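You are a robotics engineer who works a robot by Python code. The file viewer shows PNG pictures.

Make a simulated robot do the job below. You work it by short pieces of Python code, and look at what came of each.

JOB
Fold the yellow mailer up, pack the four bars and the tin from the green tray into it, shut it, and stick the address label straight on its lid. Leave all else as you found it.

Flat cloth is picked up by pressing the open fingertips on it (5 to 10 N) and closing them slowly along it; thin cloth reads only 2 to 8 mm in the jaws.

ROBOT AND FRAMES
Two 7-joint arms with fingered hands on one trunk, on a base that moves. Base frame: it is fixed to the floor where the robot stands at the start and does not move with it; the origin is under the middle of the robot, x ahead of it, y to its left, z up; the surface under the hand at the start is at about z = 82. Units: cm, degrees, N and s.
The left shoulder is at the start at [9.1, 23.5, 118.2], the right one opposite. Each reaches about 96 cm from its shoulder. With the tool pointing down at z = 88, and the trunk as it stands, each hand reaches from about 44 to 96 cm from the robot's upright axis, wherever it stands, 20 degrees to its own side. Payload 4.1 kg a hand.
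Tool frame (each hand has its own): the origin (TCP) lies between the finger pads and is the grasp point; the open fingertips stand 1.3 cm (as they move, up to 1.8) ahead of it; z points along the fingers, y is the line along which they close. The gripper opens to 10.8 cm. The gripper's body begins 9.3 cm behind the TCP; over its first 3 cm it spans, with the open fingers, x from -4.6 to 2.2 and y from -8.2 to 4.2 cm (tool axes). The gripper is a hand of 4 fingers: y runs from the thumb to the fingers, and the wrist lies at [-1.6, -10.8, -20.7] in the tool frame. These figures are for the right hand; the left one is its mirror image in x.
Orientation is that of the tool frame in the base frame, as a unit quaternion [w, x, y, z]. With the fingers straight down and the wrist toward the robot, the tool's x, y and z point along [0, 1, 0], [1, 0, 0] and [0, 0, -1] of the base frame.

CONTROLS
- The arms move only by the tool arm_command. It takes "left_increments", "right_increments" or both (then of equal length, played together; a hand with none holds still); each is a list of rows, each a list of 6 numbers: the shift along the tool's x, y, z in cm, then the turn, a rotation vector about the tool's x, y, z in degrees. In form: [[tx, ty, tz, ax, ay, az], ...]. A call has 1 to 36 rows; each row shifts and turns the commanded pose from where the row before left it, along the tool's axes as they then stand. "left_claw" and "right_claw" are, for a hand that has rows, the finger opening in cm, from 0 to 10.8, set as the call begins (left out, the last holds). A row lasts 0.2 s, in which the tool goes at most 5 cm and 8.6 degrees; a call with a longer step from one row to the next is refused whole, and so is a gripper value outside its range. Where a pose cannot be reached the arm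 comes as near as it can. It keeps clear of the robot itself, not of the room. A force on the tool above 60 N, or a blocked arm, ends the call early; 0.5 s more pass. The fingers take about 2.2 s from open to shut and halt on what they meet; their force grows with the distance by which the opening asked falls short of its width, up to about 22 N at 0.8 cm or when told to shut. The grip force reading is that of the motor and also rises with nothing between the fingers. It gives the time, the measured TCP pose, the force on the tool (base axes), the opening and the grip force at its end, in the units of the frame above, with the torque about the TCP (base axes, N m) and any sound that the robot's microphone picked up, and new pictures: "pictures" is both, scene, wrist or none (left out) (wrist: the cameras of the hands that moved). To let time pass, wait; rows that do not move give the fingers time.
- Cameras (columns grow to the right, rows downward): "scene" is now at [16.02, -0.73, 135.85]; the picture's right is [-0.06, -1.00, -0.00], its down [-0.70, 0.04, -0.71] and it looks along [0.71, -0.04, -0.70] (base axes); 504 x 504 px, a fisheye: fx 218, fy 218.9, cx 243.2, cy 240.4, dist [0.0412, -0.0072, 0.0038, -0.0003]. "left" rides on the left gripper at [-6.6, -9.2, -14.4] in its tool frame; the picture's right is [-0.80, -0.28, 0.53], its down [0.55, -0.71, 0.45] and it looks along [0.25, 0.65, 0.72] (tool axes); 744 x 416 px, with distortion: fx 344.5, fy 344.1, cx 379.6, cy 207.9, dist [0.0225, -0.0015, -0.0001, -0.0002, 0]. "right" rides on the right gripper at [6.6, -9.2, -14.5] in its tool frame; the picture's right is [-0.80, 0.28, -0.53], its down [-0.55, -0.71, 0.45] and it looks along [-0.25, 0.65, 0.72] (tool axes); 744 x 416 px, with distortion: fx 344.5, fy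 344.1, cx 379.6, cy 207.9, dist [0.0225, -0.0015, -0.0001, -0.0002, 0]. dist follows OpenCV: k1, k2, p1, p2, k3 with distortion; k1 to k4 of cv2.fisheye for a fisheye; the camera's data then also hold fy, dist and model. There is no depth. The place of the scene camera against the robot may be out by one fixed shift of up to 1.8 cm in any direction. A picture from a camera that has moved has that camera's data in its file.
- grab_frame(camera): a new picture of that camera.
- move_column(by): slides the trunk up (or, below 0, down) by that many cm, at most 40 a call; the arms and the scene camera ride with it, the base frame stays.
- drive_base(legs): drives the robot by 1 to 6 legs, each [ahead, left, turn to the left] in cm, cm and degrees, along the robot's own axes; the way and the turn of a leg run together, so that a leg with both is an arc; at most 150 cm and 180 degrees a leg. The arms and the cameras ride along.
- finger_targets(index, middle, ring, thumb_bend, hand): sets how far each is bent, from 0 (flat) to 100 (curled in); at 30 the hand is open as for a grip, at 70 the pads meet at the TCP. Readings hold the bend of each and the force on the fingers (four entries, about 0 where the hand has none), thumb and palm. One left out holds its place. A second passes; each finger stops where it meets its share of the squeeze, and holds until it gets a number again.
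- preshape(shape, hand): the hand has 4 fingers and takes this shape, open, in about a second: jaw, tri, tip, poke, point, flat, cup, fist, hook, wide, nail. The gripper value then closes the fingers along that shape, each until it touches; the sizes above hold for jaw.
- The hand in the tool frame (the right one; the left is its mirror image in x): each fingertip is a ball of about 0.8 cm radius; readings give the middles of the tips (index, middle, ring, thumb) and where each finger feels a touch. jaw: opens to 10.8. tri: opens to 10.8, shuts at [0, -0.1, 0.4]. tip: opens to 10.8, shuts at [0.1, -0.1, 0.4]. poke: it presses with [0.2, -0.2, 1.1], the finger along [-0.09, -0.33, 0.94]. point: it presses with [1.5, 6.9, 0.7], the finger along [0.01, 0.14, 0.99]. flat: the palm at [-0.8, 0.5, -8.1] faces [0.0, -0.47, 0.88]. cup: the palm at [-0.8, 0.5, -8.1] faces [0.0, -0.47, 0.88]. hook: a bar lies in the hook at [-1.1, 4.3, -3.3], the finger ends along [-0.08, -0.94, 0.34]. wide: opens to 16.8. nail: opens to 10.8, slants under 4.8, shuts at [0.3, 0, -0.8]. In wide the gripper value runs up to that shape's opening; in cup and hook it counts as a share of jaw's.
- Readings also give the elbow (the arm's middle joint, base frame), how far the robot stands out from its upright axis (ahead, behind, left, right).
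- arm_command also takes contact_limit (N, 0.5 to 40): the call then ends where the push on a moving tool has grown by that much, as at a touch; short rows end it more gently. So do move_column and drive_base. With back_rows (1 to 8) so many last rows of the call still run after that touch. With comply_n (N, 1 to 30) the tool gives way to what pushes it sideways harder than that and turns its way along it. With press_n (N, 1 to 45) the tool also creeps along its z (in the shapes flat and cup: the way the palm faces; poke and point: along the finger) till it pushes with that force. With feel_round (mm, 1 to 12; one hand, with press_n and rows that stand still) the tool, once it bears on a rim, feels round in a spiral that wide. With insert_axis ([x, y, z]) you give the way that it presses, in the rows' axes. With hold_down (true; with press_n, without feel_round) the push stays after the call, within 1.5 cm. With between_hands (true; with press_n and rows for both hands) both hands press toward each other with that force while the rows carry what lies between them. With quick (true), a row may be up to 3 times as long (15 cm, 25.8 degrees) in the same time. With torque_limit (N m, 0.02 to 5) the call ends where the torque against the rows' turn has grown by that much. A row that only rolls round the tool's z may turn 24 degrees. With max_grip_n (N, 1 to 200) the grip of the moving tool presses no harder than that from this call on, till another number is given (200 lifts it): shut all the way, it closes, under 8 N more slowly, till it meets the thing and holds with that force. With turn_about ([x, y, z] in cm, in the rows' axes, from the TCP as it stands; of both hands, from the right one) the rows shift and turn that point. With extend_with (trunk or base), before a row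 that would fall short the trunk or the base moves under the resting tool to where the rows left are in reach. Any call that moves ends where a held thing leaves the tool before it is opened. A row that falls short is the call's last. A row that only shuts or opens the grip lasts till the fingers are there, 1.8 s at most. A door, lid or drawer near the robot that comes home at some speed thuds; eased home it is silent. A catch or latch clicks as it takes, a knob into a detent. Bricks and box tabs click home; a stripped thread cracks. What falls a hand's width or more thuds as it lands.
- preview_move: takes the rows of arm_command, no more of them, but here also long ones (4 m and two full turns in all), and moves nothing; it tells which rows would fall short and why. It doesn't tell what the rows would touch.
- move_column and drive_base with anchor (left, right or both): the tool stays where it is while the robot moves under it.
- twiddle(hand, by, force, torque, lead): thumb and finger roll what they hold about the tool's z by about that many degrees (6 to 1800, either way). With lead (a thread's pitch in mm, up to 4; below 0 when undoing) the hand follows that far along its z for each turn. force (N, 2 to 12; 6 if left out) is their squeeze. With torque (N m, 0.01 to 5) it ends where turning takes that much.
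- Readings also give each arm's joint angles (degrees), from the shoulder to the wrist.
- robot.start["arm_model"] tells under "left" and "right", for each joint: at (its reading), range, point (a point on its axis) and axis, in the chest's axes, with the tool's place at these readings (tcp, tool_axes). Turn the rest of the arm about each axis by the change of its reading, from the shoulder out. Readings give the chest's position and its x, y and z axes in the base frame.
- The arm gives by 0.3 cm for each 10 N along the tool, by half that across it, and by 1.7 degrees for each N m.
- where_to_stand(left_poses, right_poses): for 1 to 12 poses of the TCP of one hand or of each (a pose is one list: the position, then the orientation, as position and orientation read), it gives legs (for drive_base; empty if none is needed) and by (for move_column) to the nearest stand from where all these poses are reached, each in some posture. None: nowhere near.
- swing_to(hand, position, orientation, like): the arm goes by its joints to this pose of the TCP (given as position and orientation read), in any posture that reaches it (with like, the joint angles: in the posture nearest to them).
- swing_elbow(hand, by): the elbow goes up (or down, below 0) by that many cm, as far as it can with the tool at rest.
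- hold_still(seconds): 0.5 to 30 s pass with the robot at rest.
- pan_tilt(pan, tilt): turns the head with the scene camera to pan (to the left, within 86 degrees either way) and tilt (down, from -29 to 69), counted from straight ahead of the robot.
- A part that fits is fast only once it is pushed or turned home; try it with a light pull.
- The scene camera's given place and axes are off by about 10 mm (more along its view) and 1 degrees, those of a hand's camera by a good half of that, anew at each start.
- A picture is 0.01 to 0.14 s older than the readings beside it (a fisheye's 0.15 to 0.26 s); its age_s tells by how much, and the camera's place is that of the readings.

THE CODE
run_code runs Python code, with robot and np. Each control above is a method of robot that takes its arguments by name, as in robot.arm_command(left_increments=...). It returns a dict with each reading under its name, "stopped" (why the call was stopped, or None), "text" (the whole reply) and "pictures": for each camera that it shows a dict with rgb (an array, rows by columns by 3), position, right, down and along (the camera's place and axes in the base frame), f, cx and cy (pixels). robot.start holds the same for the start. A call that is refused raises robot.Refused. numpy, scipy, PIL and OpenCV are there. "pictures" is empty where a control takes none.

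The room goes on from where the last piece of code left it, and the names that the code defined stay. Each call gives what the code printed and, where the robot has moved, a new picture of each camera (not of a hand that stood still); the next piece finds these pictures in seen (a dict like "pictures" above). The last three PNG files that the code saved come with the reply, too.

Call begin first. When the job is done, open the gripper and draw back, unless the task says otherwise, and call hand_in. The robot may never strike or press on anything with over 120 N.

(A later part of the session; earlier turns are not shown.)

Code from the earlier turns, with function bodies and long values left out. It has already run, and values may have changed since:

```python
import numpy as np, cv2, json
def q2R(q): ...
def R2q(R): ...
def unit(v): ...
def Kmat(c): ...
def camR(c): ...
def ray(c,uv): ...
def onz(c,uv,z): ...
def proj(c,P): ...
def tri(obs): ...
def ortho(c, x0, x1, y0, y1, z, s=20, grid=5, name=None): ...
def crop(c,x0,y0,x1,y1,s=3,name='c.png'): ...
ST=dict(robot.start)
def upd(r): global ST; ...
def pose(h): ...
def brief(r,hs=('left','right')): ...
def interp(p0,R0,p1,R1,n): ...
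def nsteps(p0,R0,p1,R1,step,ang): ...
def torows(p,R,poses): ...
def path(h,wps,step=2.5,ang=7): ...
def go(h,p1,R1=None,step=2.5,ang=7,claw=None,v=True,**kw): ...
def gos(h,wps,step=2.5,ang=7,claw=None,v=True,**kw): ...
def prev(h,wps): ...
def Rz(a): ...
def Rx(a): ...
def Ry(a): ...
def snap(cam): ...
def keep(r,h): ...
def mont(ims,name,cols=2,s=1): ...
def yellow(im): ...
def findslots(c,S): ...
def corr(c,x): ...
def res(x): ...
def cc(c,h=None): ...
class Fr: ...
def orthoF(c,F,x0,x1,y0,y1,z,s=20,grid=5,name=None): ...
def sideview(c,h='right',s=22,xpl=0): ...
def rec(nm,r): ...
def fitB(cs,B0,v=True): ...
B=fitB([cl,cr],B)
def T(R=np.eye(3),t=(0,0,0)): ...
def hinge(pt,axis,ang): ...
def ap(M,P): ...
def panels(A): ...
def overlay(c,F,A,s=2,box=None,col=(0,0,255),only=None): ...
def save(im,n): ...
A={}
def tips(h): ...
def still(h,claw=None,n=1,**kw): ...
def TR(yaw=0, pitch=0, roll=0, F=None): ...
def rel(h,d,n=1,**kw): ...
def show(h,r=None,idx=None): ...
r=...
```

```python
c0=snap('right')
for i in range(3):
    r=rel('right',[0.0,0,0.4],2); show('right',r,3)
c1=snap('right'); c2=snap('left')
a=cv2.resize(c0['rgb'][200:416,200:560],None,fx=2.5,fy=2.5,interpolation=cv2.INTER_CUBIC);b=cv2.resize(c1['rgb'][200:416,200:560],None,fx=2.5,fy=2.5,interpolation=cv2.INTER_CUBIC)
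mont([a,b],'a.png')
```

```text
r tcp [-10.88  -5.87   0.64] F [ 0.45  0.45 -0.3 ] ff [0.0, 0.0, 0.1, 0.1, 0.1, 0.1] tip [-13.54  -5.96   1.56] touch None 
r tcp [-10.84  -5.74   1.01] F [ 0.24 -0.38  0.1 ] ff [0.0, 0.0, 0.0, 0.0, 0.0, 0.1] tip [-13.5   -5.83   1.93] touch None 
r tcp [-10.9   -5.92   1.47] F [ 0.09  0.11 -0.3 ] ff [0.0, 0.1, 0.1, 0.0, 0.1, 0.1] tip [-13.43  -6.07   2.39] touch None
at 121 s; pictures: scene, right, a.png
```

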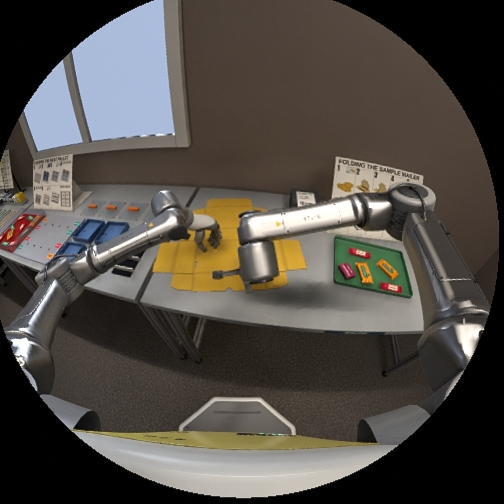

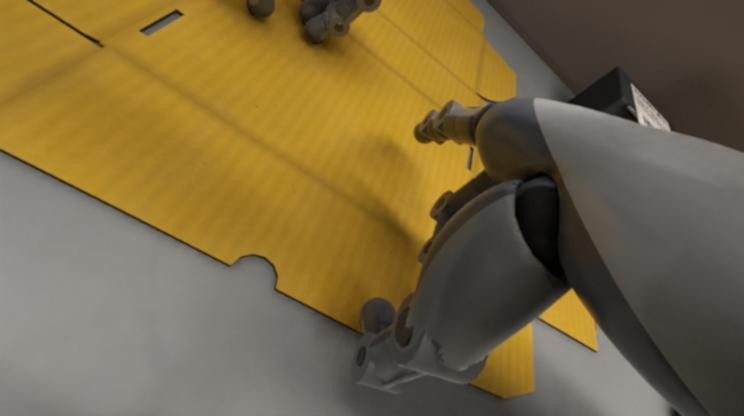

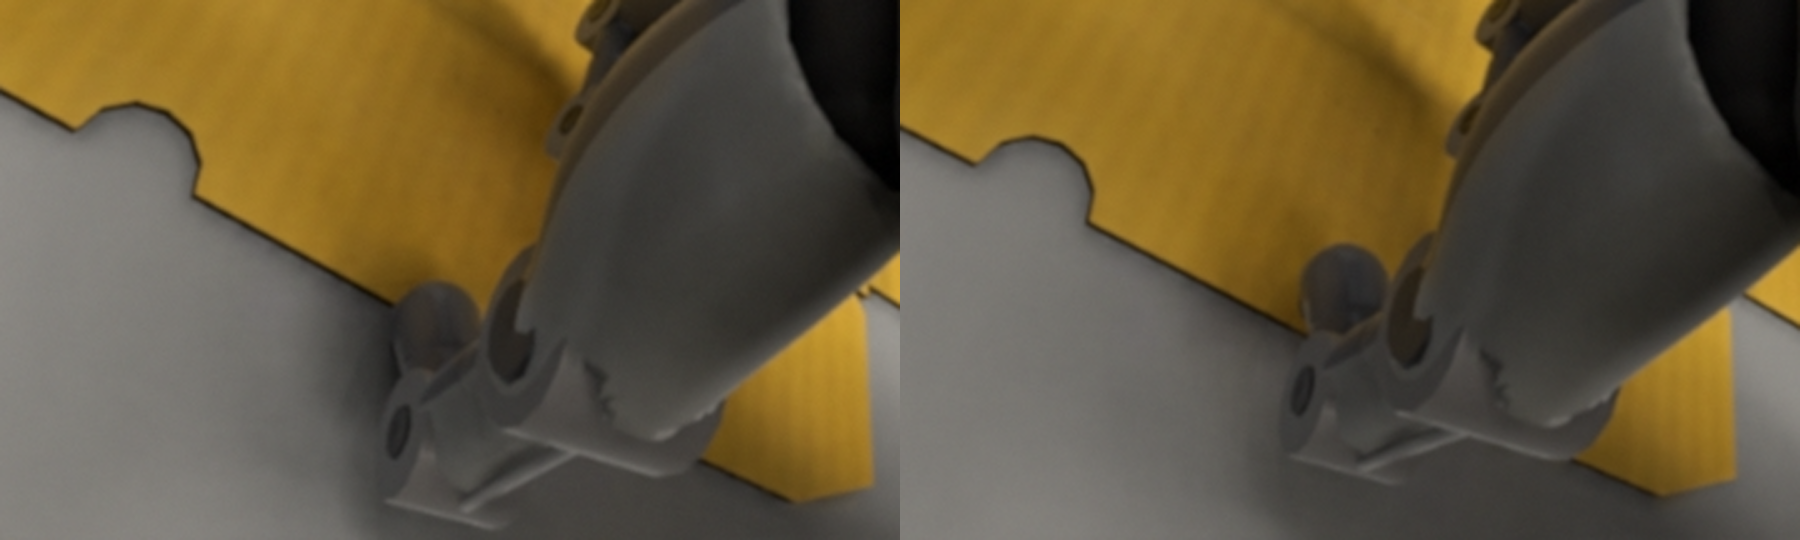

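```python
def tipat(h,i,pw,R):  # TCP position so that fingertip i centre is at pw
    return np.array(pw)-R@np.array(ST[h+'_fingertips'][i])
for pitch,roll in [(0,10),(0,20),(-15,10),(-15,25),(8,15)]:
    R=TR(0,pitch,roll)
    go('right',tipat('right',3,B.w([-17,-6,2.0]),R),R,v=False)
    r=go('right',tipat('right',3,B.w([-17,-6,0.5]),R),R,step=0.15,contact_limit=2,v=False)
    r=still('right',n=2,press_n=2)
    p,Rr=pose('right'); t=r.get('right_touch',[None]*4)[3]
    print(pitch,roll,'ball',B.l(tips('right'))[3],'touch-ball',None if t is None else (Rr@(np.array(t)-r['right_fingertips'][3]))@B.R, r['right_finger forces'])
go('right',pose('right')[0]+[0,0,1.5],v=False);
```

```text
0 10 ball [-17.09  -5.93   0.94] touch-ball [ 0.46 -0.36 -1.02] [0.0, 0.0, 0.1, 0.0, 2.9, 0.1]
0 20 ball [-16.93  -5.68   1.  ] touch-ball [ 0.52 -0.17 -0.97] [0.0, 0.0, 0.0, 0.0, 2.6, 0.1]
-15 10 ball [-17.06  -6.     2.36] touch-ball None [2.4, 0.1, 0.0, 0.1, 0.0, 0.0]
-15 25 ball [-16.94  -6.01   1.35] touch-ball None [0.0, 0.0, 1.4, 0.0, 0.0, 0.0]
8 15 ball [-17.02  -6.14   0.98] touch-ball [ 0.66 -0.2  -0.91] [0.1, 0.0, 0.0, 0.0, 2.0, 0.0]
at 140 s; pictures: scene, right
```

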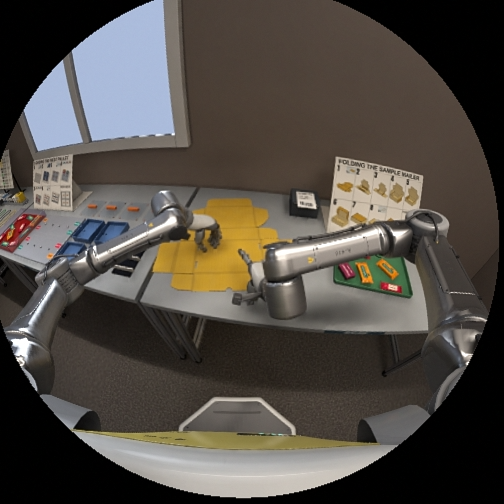

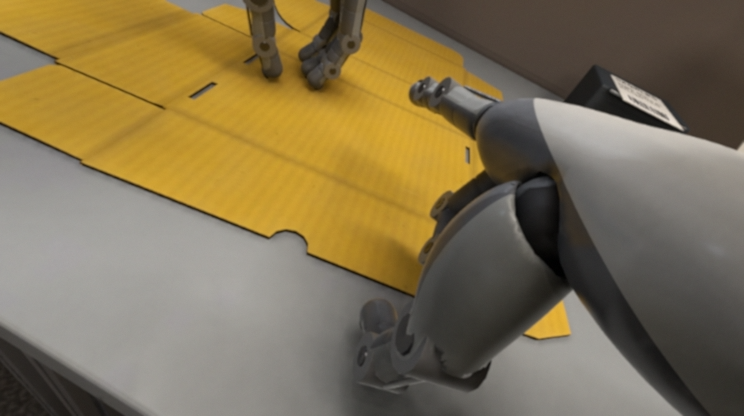

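```python
R=TR(0,10,5)
r=go('right',tipat('right',3,B.w([-16,-5,2.5]),R),R,v=False,pictures='wrist')
B=fitB([cc(r['pictures']['right'],'right'),cc(snap('left'),'left')],B)
R=TR(0,10,5)
r=go('right',tipat('right',3,B.w([-16,-5,0.5]),R),R,step=0.2,contact_limit=2,v=False)
r=still('right',n=2,press_n=3.5);show('right',r,3)
for i in range(6):
    r=rel('right',[0.6 if i==0 else 0.3,0,0],2); show('right',r,3)
    if np.linalg.norm(r['right_wrist_force'][:2])>6: break
```

```text
Fr(69.83,9.99,82.00,-3.63) 4 obs [-1.32  0.16 -0.31 -0.52 -0.03 -1.22 -0.1  -0.02]
r tcp [-13.39  -4.77   0.5 ] F [-0.6  -0.04  2.2 ] ff [0.0, 0.0, 0.1, 0.0, 2.2, 0.0] tip [-16.08  -4.87   0.95] touch [None, None, None, [-15.49, -4.32, 0.04]] 
r tcp [-12.84  -4.81   0.37] F [-1.44  0.51  4.5 ] ff [0.0, 0.1, 0.0, 0.0, 4.4, 0.0] tip [-15.48  -4.84   0.85] touch [None, None, None, [-15.05, -4.46, 0.09]] 
r tcp [-12.5   -4.64   0.34] F [ 0.01 -0.1   4.7 ] ff [0.0, 0.0, 0.1, 0.1, 4.1, 0.1] tip [-15.1   -4.73   0.94] touch [None, None, None, [-14.68, -4.21, -0.01]] 
r tcp [-12.37  -4.84   0.32] F [-0.7  -0.04  4.8 ] ff [0.0, 0.1, 0.1, 0.1, 4.3, 0.0] tip [-14.99  -4.89   0.8 ] touch [None, None, None, [-14.55, -4.46, -0.04]] 
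r tcp [-11.99  -4.8    0.34] F [-3.32  0.19  5.4 ] ff [0.1, 0.0, 0.0, 0.0, 6.4, 0.0] tip [-14.81  -4.96   0.74] touch [None, None, None, [-14.39, -4.7, -0.04]] 
r tcp [-11.75  -4.86   0.43] F [-5.05  0.58  6.2 ] ff [0.1, 0.0, 0.0, 0.0, 7.9, 0.1] tip [-14.7   -4.94   0.81] touch [None, None, None, [-14.14, -4.82, -0.01]] 
r tcp [-11.55  -4.82   0.48] F [-5.72 -1.46  6.9 ] ff [0.1, 0.1, 0.0, 0.0, 10.3, 0.0] tip [-14.66  -4.93   0.89] touch [None, None, None, [-14.07, -4.79, 0.07]]
at 149 s; pictures: scene, right
```

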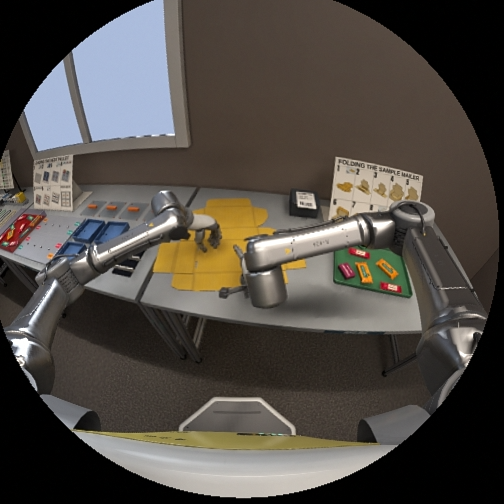

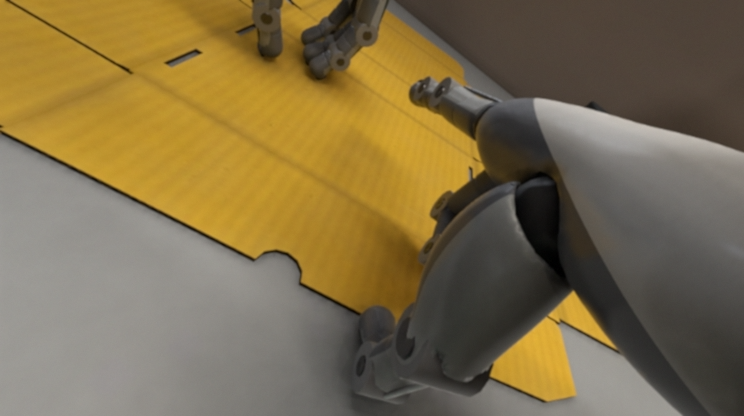

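```python
for i in range(6):
    r=rel('right',[0.0,0,0.2],2); show('right',r,3)
```

```text
r tcp [-11.31  -4.77   0.5 ] F [-3.91 -3.15  4.7 ] ff [0.0, 0.0, 0.0, 0.0, 8.5, 0.0] tip [-14.4   -4.93   0.88] touch [None, None, None, [-13.86, -4.87, 0.1]] 
r tcp [-11.34  -4.76   0.63] F [-4.98 -2.12  2.6 ] ff [0.0, 0.0, 0.0, 0.1, 5.4, 0.1] tip [-14.33  -4.9    0.99] touch [None, None, None, [-13.81, -5.17, 0.2]] 
r tcp [-11.28  -4.78   0.76] F [-2.66 -0.77  0.5 ] ff [0.0, 0.0, 0.0, 0.0, 2.7, 0.0] tip [-14.27  -4.92   1.11] touch [None, None, None, [-13.7, -5.35, 0.25]] 
r tcp [-11.25  -4.89   1.02] F [-2.74  0.53 -0.9 ] ff [0.0, 0.1, 0.0, 0.0, 2.4, 0.0] tip [-14.24  -5.03   1.36] touch [None, None, None, [-13.75, -5.58, 0.39]] 
r tcp [-11.12  -4.79   1.27] F [-0.62  0.26 -0.6 ] ff [0.1, 0.1, 0.0, 0.1, 0.0, 0.1] tip [-13.84  -4.87   1.79] touch None 
r tcp [-11.17  -4.89   1.45] F [ 0.54 -0.57 -0.3 ] ff [0.0, 0.0, 0.1, 0.1, 0.1, 0.1] tip [-13.9   -4.96   1.97] touch None
at 153 s; pictures: scene, right
```

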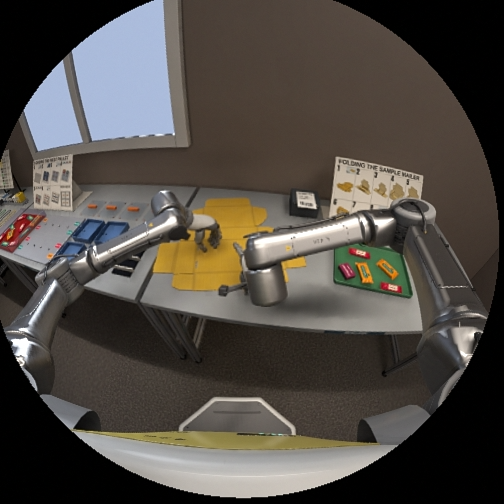

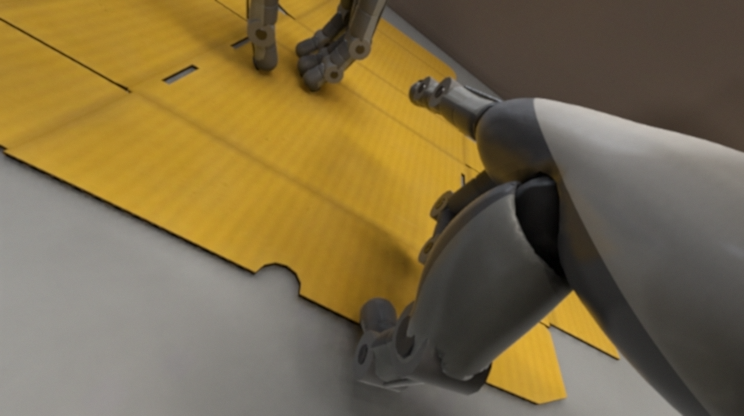

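```python
cr=cc(snap('right'),'right');cl=cc(snap('left'),'left')
B=fitB([cr,cl],B)
save(overlay(cr,B,A,s=4,box=(0,60,440,340)),'a.png'); crop(cr,0,60,440,340,4,'b.png')
```

```text
Fr(70.37,9.94,82.00,-1.38) 2 obs [-0.52  1.32 -0.69 -0.13]
at 153 s; pictures: a.png, b.png
```

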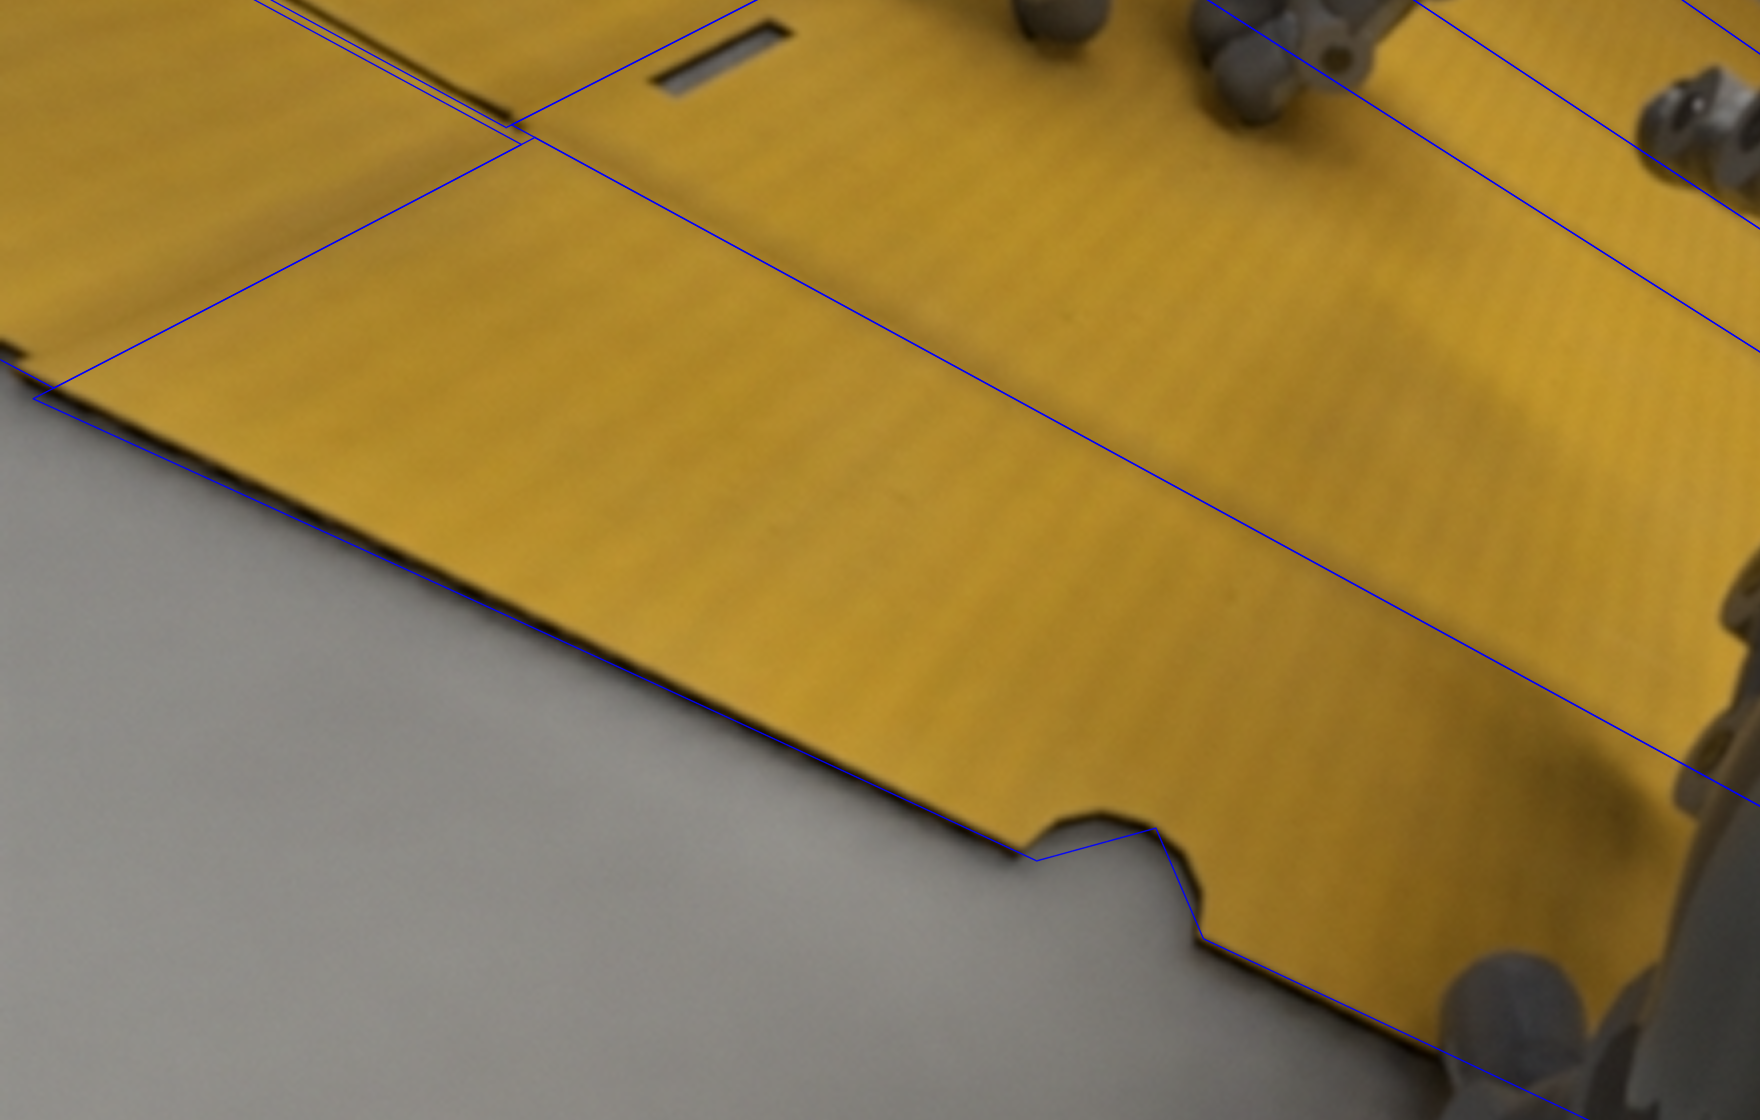

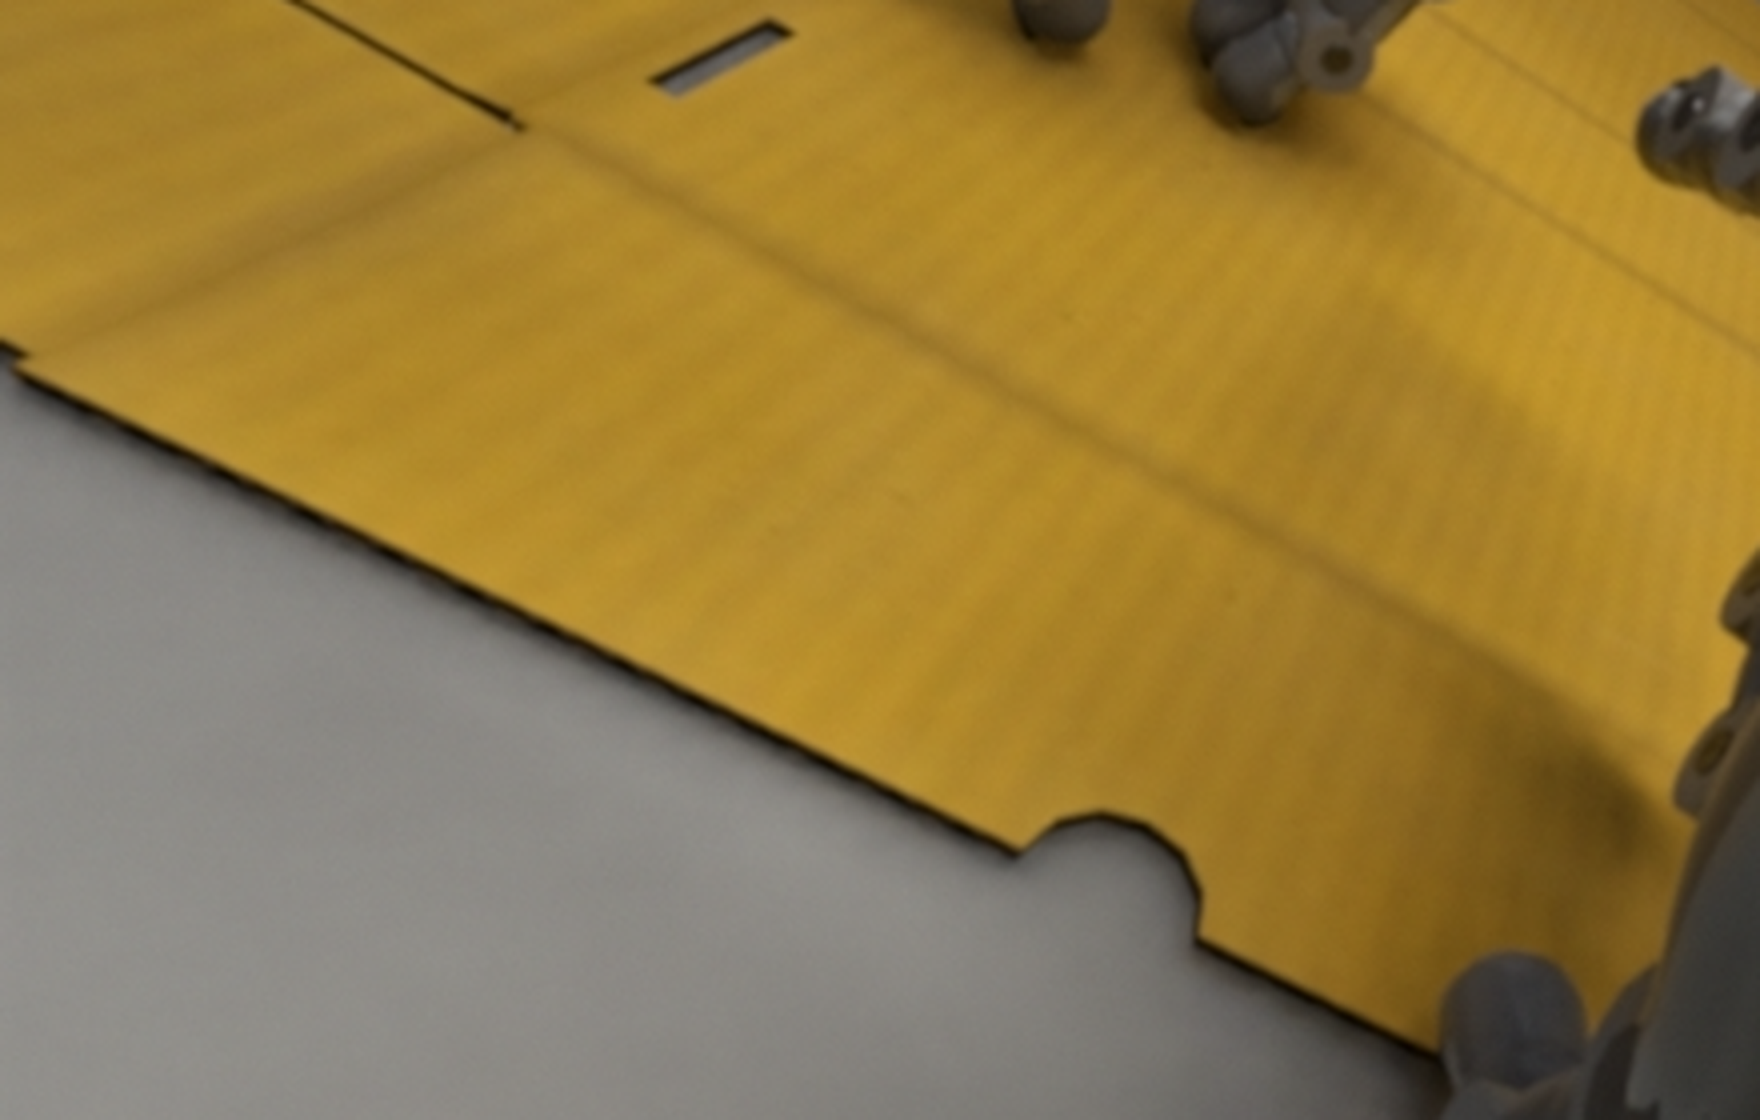

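```python
B=Fr(70.25,9.94,82,-2.0)
R=TR(0,10,5)
r=go('right',tipat('right',3,B.w([-16,-3.5,2.0]),R),R,v=False)
r=go('right',tipat('right',3,B.w([-16,-3.5,0.5]),R),R,step=0.2,contact_limit=2,v=False)
r=still('right',n=2,press_n=2);show('right',r,3)
for i in range(6):
    r=rel('right',[0.6 if i==0 else 0.3,0,0],2); show('right',r,3)
    if np.linalg.norm(r['right_wrist_force'][:2])>3.5: break
```

```text
r tcp [-13.27  -3.42   0.38] F [ 0.01 -0.3   0.4 ] ff [0.0, 0.0, 0.0, 0.0, 0.9, 0.0] tip [-15.93  -3.63   0.84] touch [None, None, None, [-15.53, -2.99, -0.07]] 
r tcp [-12.57  -3.49   0.45] F [-0.4   0.09  2.5 ] ff [0.2, 0.0, 0.1, 0.0, 1.5, 0.1] tip [-15.23  -3.71   0.91] touch [None, None, None, [-14.86, -3.07, 0.04]] 
r tcp [-12.33  -3.34   0.32] F [ 0.43 -0.79  1.7 ] ff [0.0, 0.1, 0.0, 0.0, 1.7, 0.1] tip [-14.99  -3.56   0.78] touch [None, None, None, [-14.55, -2.98, -0.13]] 
r tcp [-12.14  -3.33   0.48] F [-1.49 -0.45  2.  ] ff [0.0, 0.0, 0.1, 0.0, 2.5, 0.0] tip [-14.8   -3.54   0.94] touch [None, None, None, [-14.4, -3.15, 0.1]] 
r tcp [-12.05  -3.29   0.43] F [-5.68 -0.8   4.1 ] ff [0.1, 0.0, 0.0, 0.1, 8.5, 0.0] tip [-14.98  -3.46   0.72] touch [None, None, None, [-14.44, -3.29, 0.04]]
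at 160 s; pictures: scene, right
```

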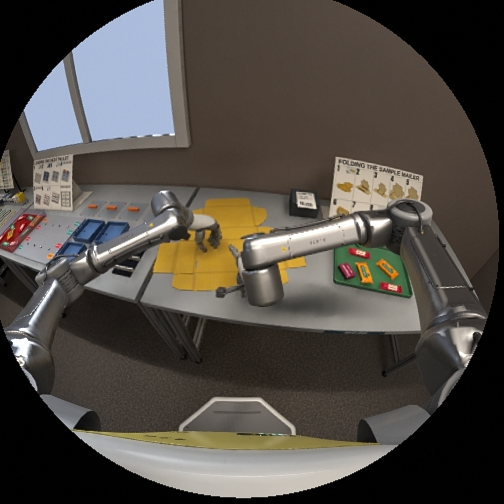

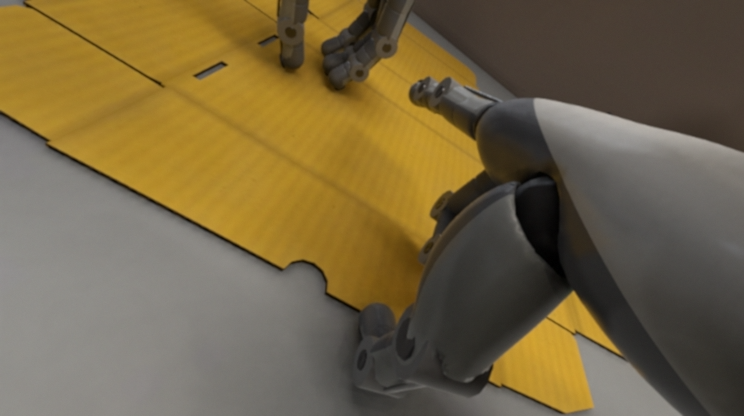

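```python
for i in range(5):
    r=rel('right',[0.05,0,0.25],2); show('right',r,3)
```

```text
r tcp [-11.65  -3.42   0.7 ] F [-3.31  0.28  0.1 ] ff [0.0, 0.0, 0.1, 0.1, 5.3, 0.1] tip [-14.58  -3.58   0.99] touch [None, None, None, [-13.99, -3.87, 0.33]] 
r tcp [-11.68  -3.5    0.76] F [-2.94 -1.7  -0.4 ] ff [0.1, 0.1, 0.0, 0.0, 4.7, 0.1] tip [-14.7   -3.64   1.11] touch [None, None, None, [-14.12, -4.0, 0.29]] 
r tcp [-11.62  -3.46   1.01] F [-1.71  0.14 -1.3 ] ff [0.1, 0.0, 0.0, 0.1, 5.0, 0.1] tip [-14.65  -3.65   1.26] touch [None, None, None, [-14.2, -3.96, 0.54]] 
r tcp [-11.67  -3.41   1.33] F [-2.84 -1.7  -1.4 ] ff [0.0, 0.0, 0.0, 0.1, 5.6, 0.0] tip [-14.76  -3.69   1.55] touch [None, None, None, [-14.2, -3.94, 0.76]] 
r tcp [-11.51  -3.43   1.62] F [-3.02 -2.31 -2.1 ] ff [0.1, 0.0, 0.0, 0.0, 6.3, 0.0] tip [-14.55  -3.58   1.79] touch [None, None, None, [-13.9, -3.93, 1.02]]
at 164 s; pictures: scene, right
```

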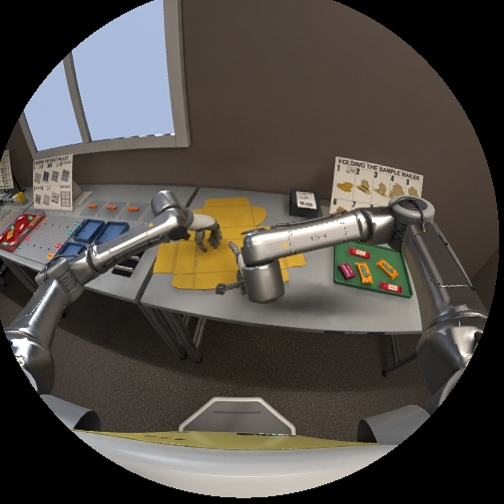

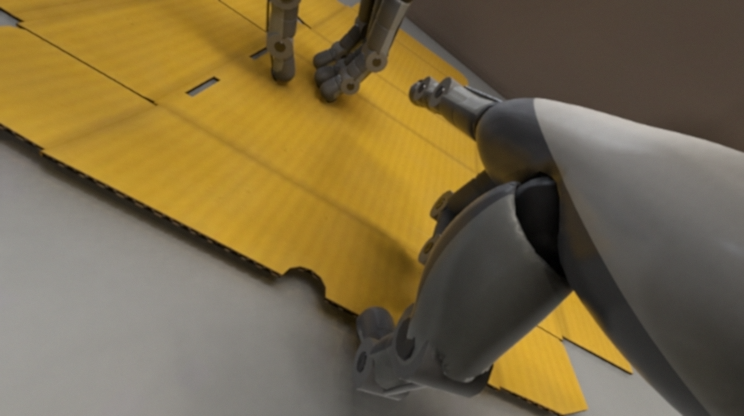

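```python
th0=np.radians(8)
for th in np.radians([14,20,26,33,40]):
    d=6.75*np.array([np.cos(th0)-np.cos(th),0,np.sin(th)-np.sin(th0)]); th0=th
    r=rel('right',d,3); show('right',r,3)
```

```text
r tcp [-11.37  -3.42   2.17] F [-3.55 -1.42 -2.8 ] ff [0.0, 0.0, 0.0, 0.1, 6.5, 0.0] tip [-14.46  -3.56   2.32] touch [None, None, None, [-13.91, -3.92, 1.64]] 
r tcp [-11.03  -3.47   2.91] F [-3.61 -2.73 -4.  ] ff [0.0, 0.0, 0.0, 0.0, 7.1, 0.1] tip [-14.12  -3.73   3.07] touch [None, None, None, [-13.58, -4.06, 2.36]] 
r tcp [-10.92  -3.35   3.45] F [-4.01 -2.64 -2.  ] ff [0.0, 0.0, 0.1, 0.0, 7.1, 0.0] tip [-14.01  -3.62   3.62] touch [None, None, None, [-13.45, -3.99, 2.9]] 
r tcp [-10.54  -3.46   4.13] F [-4.88 -3.47 -3.3 ] ff [0.0, 0.0, 0.0, 0.0, 7.7, 0.0] tip [-13.63  -3.71   4.29] touch [None, None, None, [-13.21, -4.02, 3.52]] 
r tcp [-9.93 -3.49  4.89] F [-2.66 -1.19 -3.  ] ff [0.1, 0.1, 0.0, 0.0, 6.1, 0.0] tip [-13.03  -3.74   5.05] touch [None, None, None, [-12.57, -4.09, 4.22]]
at 169 s; pictures: scene, right
```

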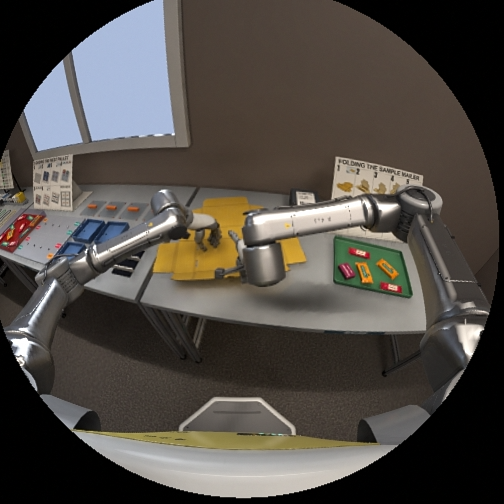

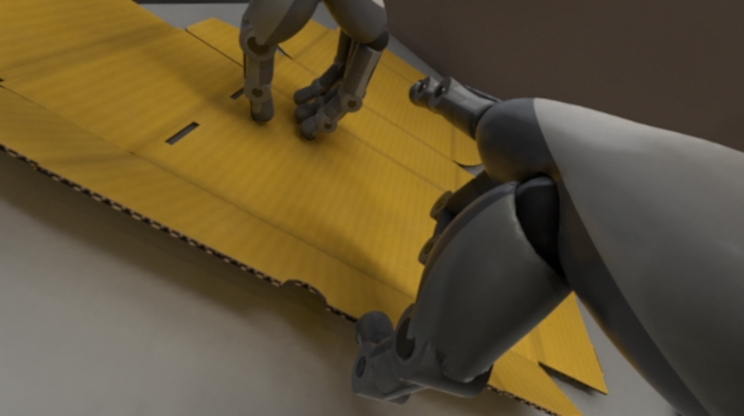

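```python
for th in np.radians([47,54,61]):
    d=6.75*np.array([np.cos(th0)-np.cos(th),0,np.sin(th)-np.sin(th0)]); th0=th
    r=rel('right',d,3); show('right',r,3)
c0=cc(snap('right'),'right');l0=cc(snap('left'),'left')
r=rel('right',[-2,0,0],4); show('right',r,3)
r=rel('right',[-2,0,2],4); show('right',r,3)
c1=cc(snap('right'),'right');l1=cc(snap('left'),'left')
B=fitB([c1,l1],B)
mont([overlay(c0,B,{'F':55},s=1),overlay(l0,B,{'F':55},s=1),overlay(c1,B,{'F':30},s=1),overlay(l1,B,{'F':30},s=1)],'a.png')
```

```text
r tcp [-9.38 -3.57  5.5 ] F [-2.8 -2.8 -4.1] ff [0.0, 0.1, 0.0, 0.0, 5.7, 0.0] tip [-12.58  -3.83   5.6 ] touch [None, None, None, [-12.11, -4.17, 4.88]] 
r tcp [-8.72 -3.51  5.98] F [-3.06 -1.21 -3.4 ] ff [0.0, 0.0, 0.1, 0.1, 5.2, 0.0] tip [-11.92  -3.77   6.07] touch [None, None, None, [-11.46, -4.21, 5.21]] 
r tcp [-8.1  -3.28  6.6 ] F [-3.94 -1.74 -1.8 ] ff [0.0, 0.0, 0.0, 0.1, 4.8, 0.0] tip [-11.17  -3.43   6.78] touch [None, None, None, [-10.65, -4.02, 5.92]] 
r tcp [-9.85 -3.35  6.57] F [-1.09 -0.44 -0.3 ] ff [0.0, 0.0, 0.0, 0.0, 0.0, 0.1] tip [-12.58  -3.47   7.01] touch None 
r tcp [-11.98  -3.29   8.62] F [-0.4   0.09  0.5 ] ff [0.0, 0.0, 0.0, 0.0, 0.0, 0.0] tip [-14.71  -3.41   9.06] touch None 
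Fr(71.32,9.75,82.00,2.20) 2 obs [ 0.5  -1.98  0.77  0.12]
at 175 s; pictures: scene, right, a.png
```

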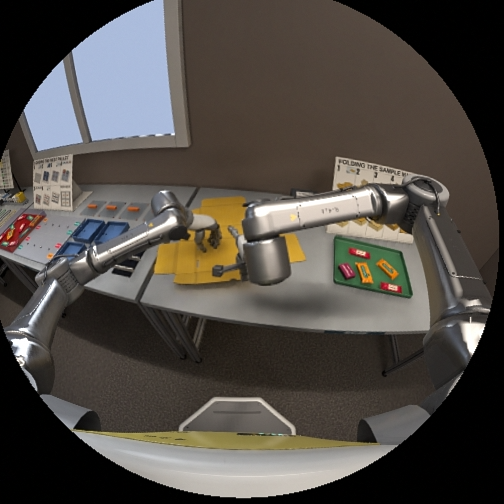

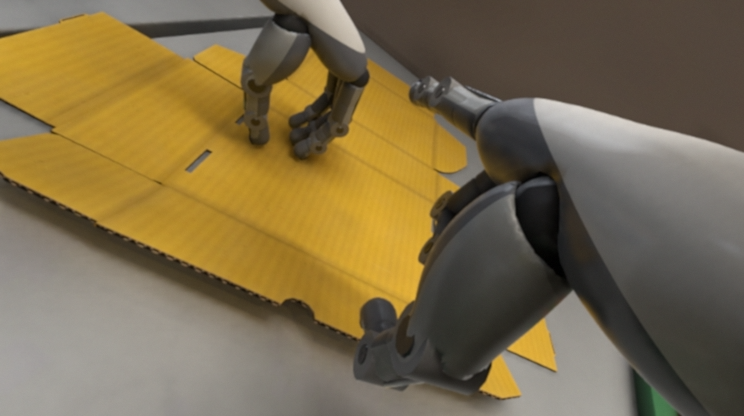

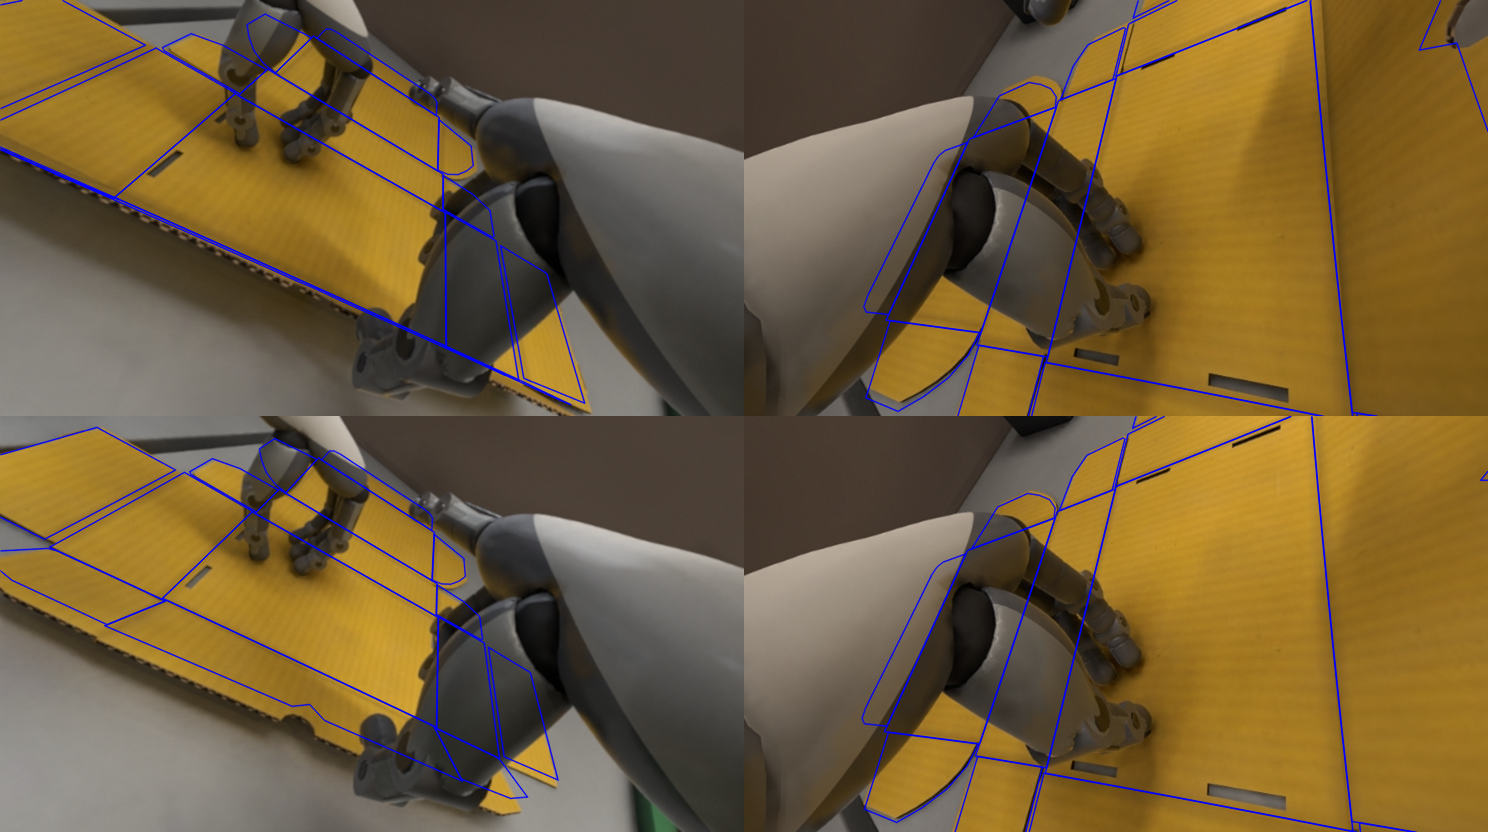

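```python
r=go('right',B.w([-16,-14,12]),TR(0,10,0),v=False)
r=upd(robot.finger_targets(index=95,hand='right'))
r=go('left',pose('left')[0]+[0,0,5],v=False)
r=go('left',B.w([1.5,3,8]),TR(-90),claw=10.8,pictures='wrist')
cl=cc(r['pictures']['left'],'left');cr=cc(snap('right'),'right')
B=fitB([cl,cr],B); A={'F':22}
print(ST['left_joint angles'],ST['right_fingertips'])
mont([overlay(cl,B,A,s=1),overlay(cr,B,A,s=1)],'a.png',s=1.25)
```

```text
t=181.1 stop=None
 l p=[72.63, 12.89, 89.89] F=[0.0, 0.2, 0.4] open=10.56 gf=0.1 ff=[0.0, 0.0, 0.1, 0.0, 0.0, 0.0]
  >left joints allow a turn about the tool's z of: [140.0, -190.0]
  err [-0.07  0.09 -0.11] 0.4 deg
Fr(71.22,9.73,82.00,0.64) 5 obs [-1.18  1.04 -0.15  1.16  0.18  0.11 -0.58  0.82 -1.54  0.47]
[61.4, 38.8, -50.2, 92.8, 86.2, -68.1, -24.6] [[0.36, -1.72, -2.98], [-0.95, -0.44, -5.14], [-2.64, -0.71, -5.97], [-0.05, -2.61, -0.91]]
at 181 s; pictures: scene, right, left, a.png
```

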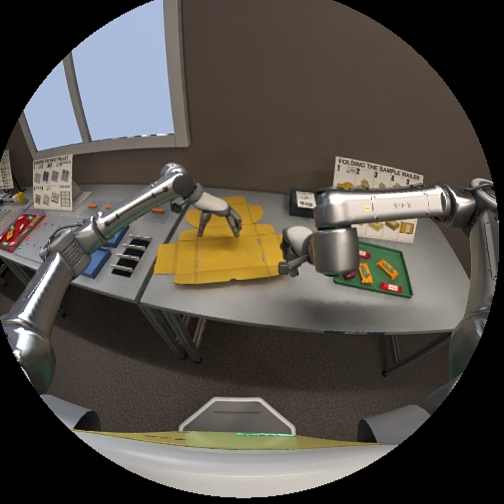

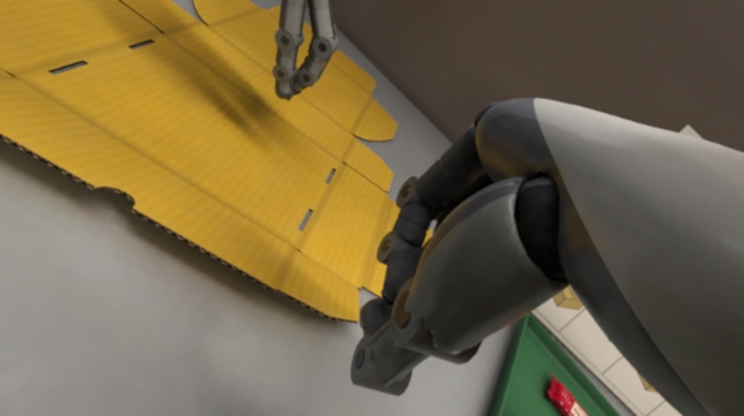

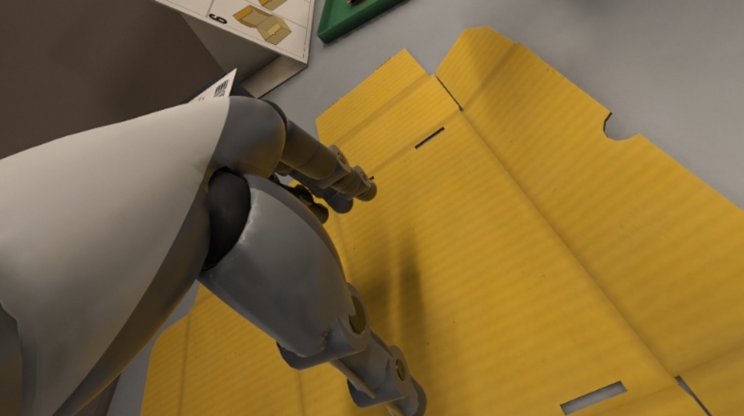

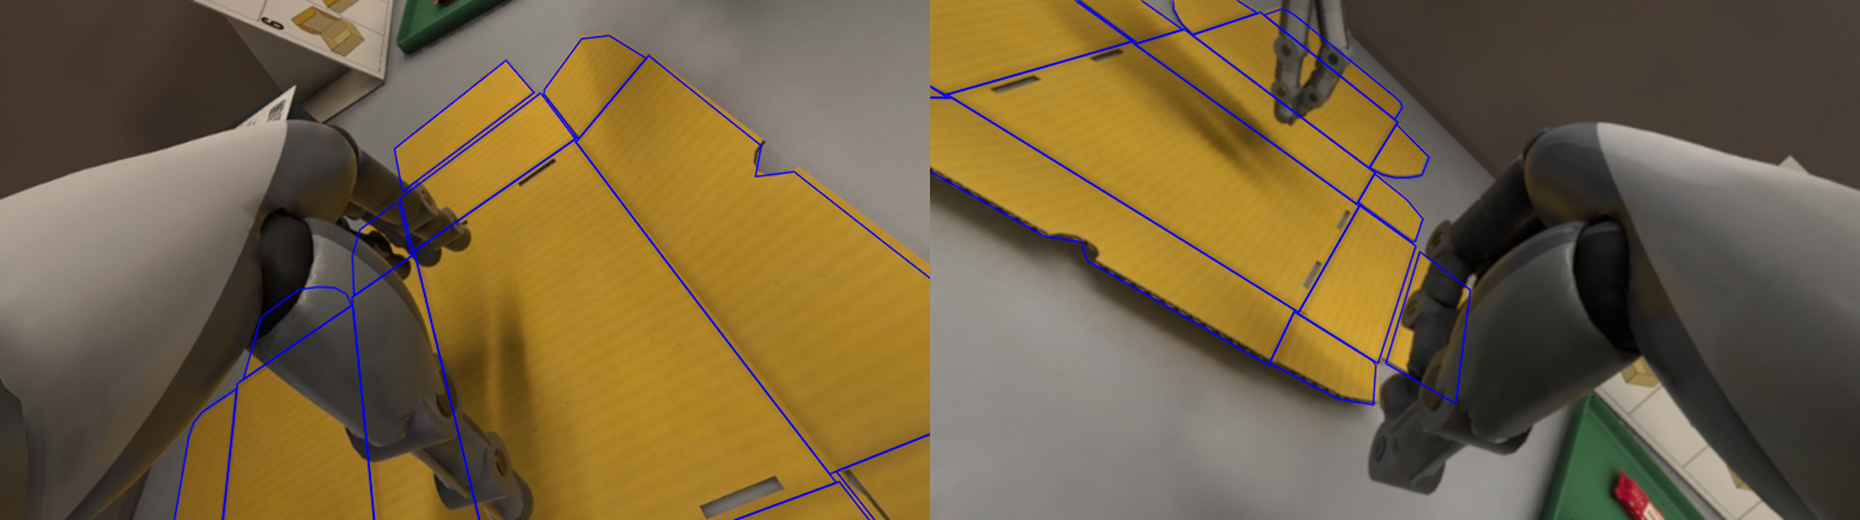

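```python
r=upd(robot.finger_targets(index=100,hand='right')); print(r['right_fingertips'])
r=go('left',B.w([1.5,3,2.3]),TR(-90),v=False)
r=go('left',B.w([1.5,3,0.5]),TR(-90),step=0.2,contact_limit=3,v=False)
r=still('left',n=3,press_n=6); show('left',r)
B2=Fr(67,6.5,82,-6)
p,R=pose('left')
r=go('left',B2.w(B.l(p)),B2.R@B.R.T@R,step=0.6,ang=1,press_n=6,pictures='wrist'); show('left',r)
cl=cc(r['pictures']['left'],'left');cr=cc(snap('right'),'right')
B=fitB([cl,cr],B2)
mont([overlay(cl,B,A,s=1),overlay(cr,B,A,s=1)],'a.png',s=1.25)
```

```text
[[0.43, -1.33, -5.28], [-0.95, -0.44, -5.14], [-2.64, -0.71, -5.97], [-0.05, -2.61, -0.91]]
l tcp [1.62 3.06 1.37] F [-0.5  -0.39  5.3 ] ff [0.1, 4.6, 0.1, 0.0, 0.4, 0.0] tip  touch [None, [2.58, -3.3, 0.3], None, None] 
t=189.3 stop=None
 l p=[68.91, 9.48, 83.46] F=[2.2, 1.0, 7.9] open=10.56 gf=0.1 ff=[0.1, 7.0, 0.0, 0.0, 0.1, 0.0]
  >left joints allow a turn about the tool's z of: [150.0, -130.0]
  err [-0.02  0.11  0.09] 0.4 deg
l tcp [-2.31 -0.23  1.46] F [2.21 0.98 7.9 ] ff [0.1, 7.0, 0.0, 0.0, 0.1, 0.0] tip  touch [None, [-2.0, -6.86, 0.24], None, None] 
Traceback (most recent call last):
  File "code31", line 10, in <module>
    B=fitB([cl,cr],B2)
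  File "code16", line 7, in fitB
    s=least_squares(f,[B0.o[0],B0.o[1],B0.a],loss='soft_l1')
  File "code16", line 6, in f
    F=Fr(x[0],x[1],B0.o[2],x[2]); return np.concatenate([proj(c,F.w(SLB[j]))[0]-uv for c,j,uv in obs])
                                         ~~~~~~~~~~~~~~^^^^^^^^^^^^^^^^^^^^^^^^^^^^^^^^^^^^^^^^^^^^^^^
ValueError: need at least one array to concatenate
at 189 s; pictures: scene, right, left
```

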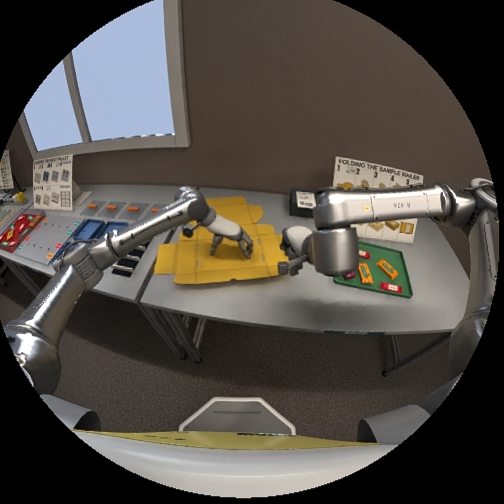

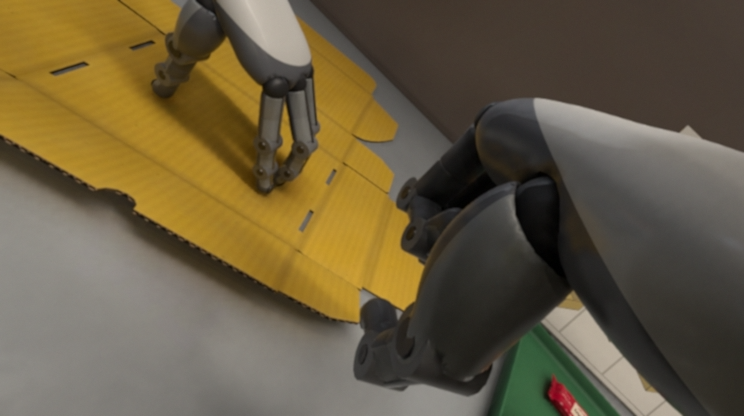

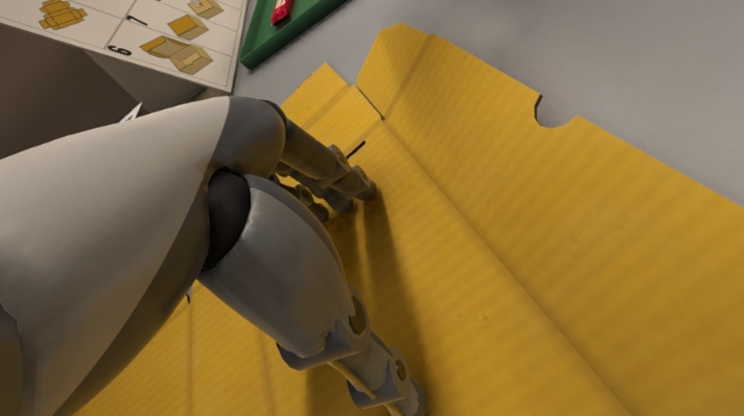

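```python
r=go('left',B.w([1.5,0,5]),TR(-90),v=False)
r=upd(robot.preshape(shape='wide',hand='left')); r=still('left',16.8,2); print(r['left_fingertips'])
r=go('left',B.w([1.5,0,0.8]),TR(-90,-1),v=False)
r=go('left',B.w([1.5,0,-1.5]),TR(-90,-1),step=0.2,contact_limit=3,v=False)
r=still('left',n=3,press_n=7); show('left',r)
p,R=pose('left')
r=go('left',B2.w(B.l(p)),B2.R@B.R.T@R,step=0.6,ang=1,press_n=7,pictures='wrist'); show('left',r)
cl=cc(r['pictures']['left'],'left');cr=cc(snap('right'),'right')
mont([overlay(cl,B2,A,s=1),overlay(cr,B2,A,s=1)],'a.png',s=1.25)
B=fitB([cl,cr],B2)
```

```text
[[-0.91, 9.08, -1.92], [0.98, 9.13, -1.9], [2.8, 9.22, -2.23], [0.98, -8.96, -1.57]]
l tcp [ 1.63 -0.09 -0.76] F [0.02 1.4  6.9 ] ff [0.1, 4.9, 0.1, 0.1, 2.2, 0.1] tip  touch [None, [2.66, -9.8, 0.24], None, [2.63, 8.87, 0.33]] 
t=198.9 stop=None
 l p=[68.74, 6.47, 81.21] F=[1.7, 2.5, 6.7] open=16.75 gf=0.0 ff=[0.0, 5.0, 0.1, 0.0, 2.6, 0.0]
  >left joints allow a turn about the tool's z of: [80.0, -120.0]
  err [ 0.13  0.23 -0.03] 0.3 deg
l tcp [-2.52 -3.24 -0.79] F [1.73 2.48 6.7 ] ff [0.0, 5.0, 0.1, 0.0, 2.6, 0.0] tip  touch [None, [-2.54, -12.89, 0.19], None, [-0.39, 5.67, 0.28]] 
Fr(67.95,7.08,82.00,-5.88) 1 obs [-0. -0.]
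at 199 s; pictures: scene, left, a.png
```

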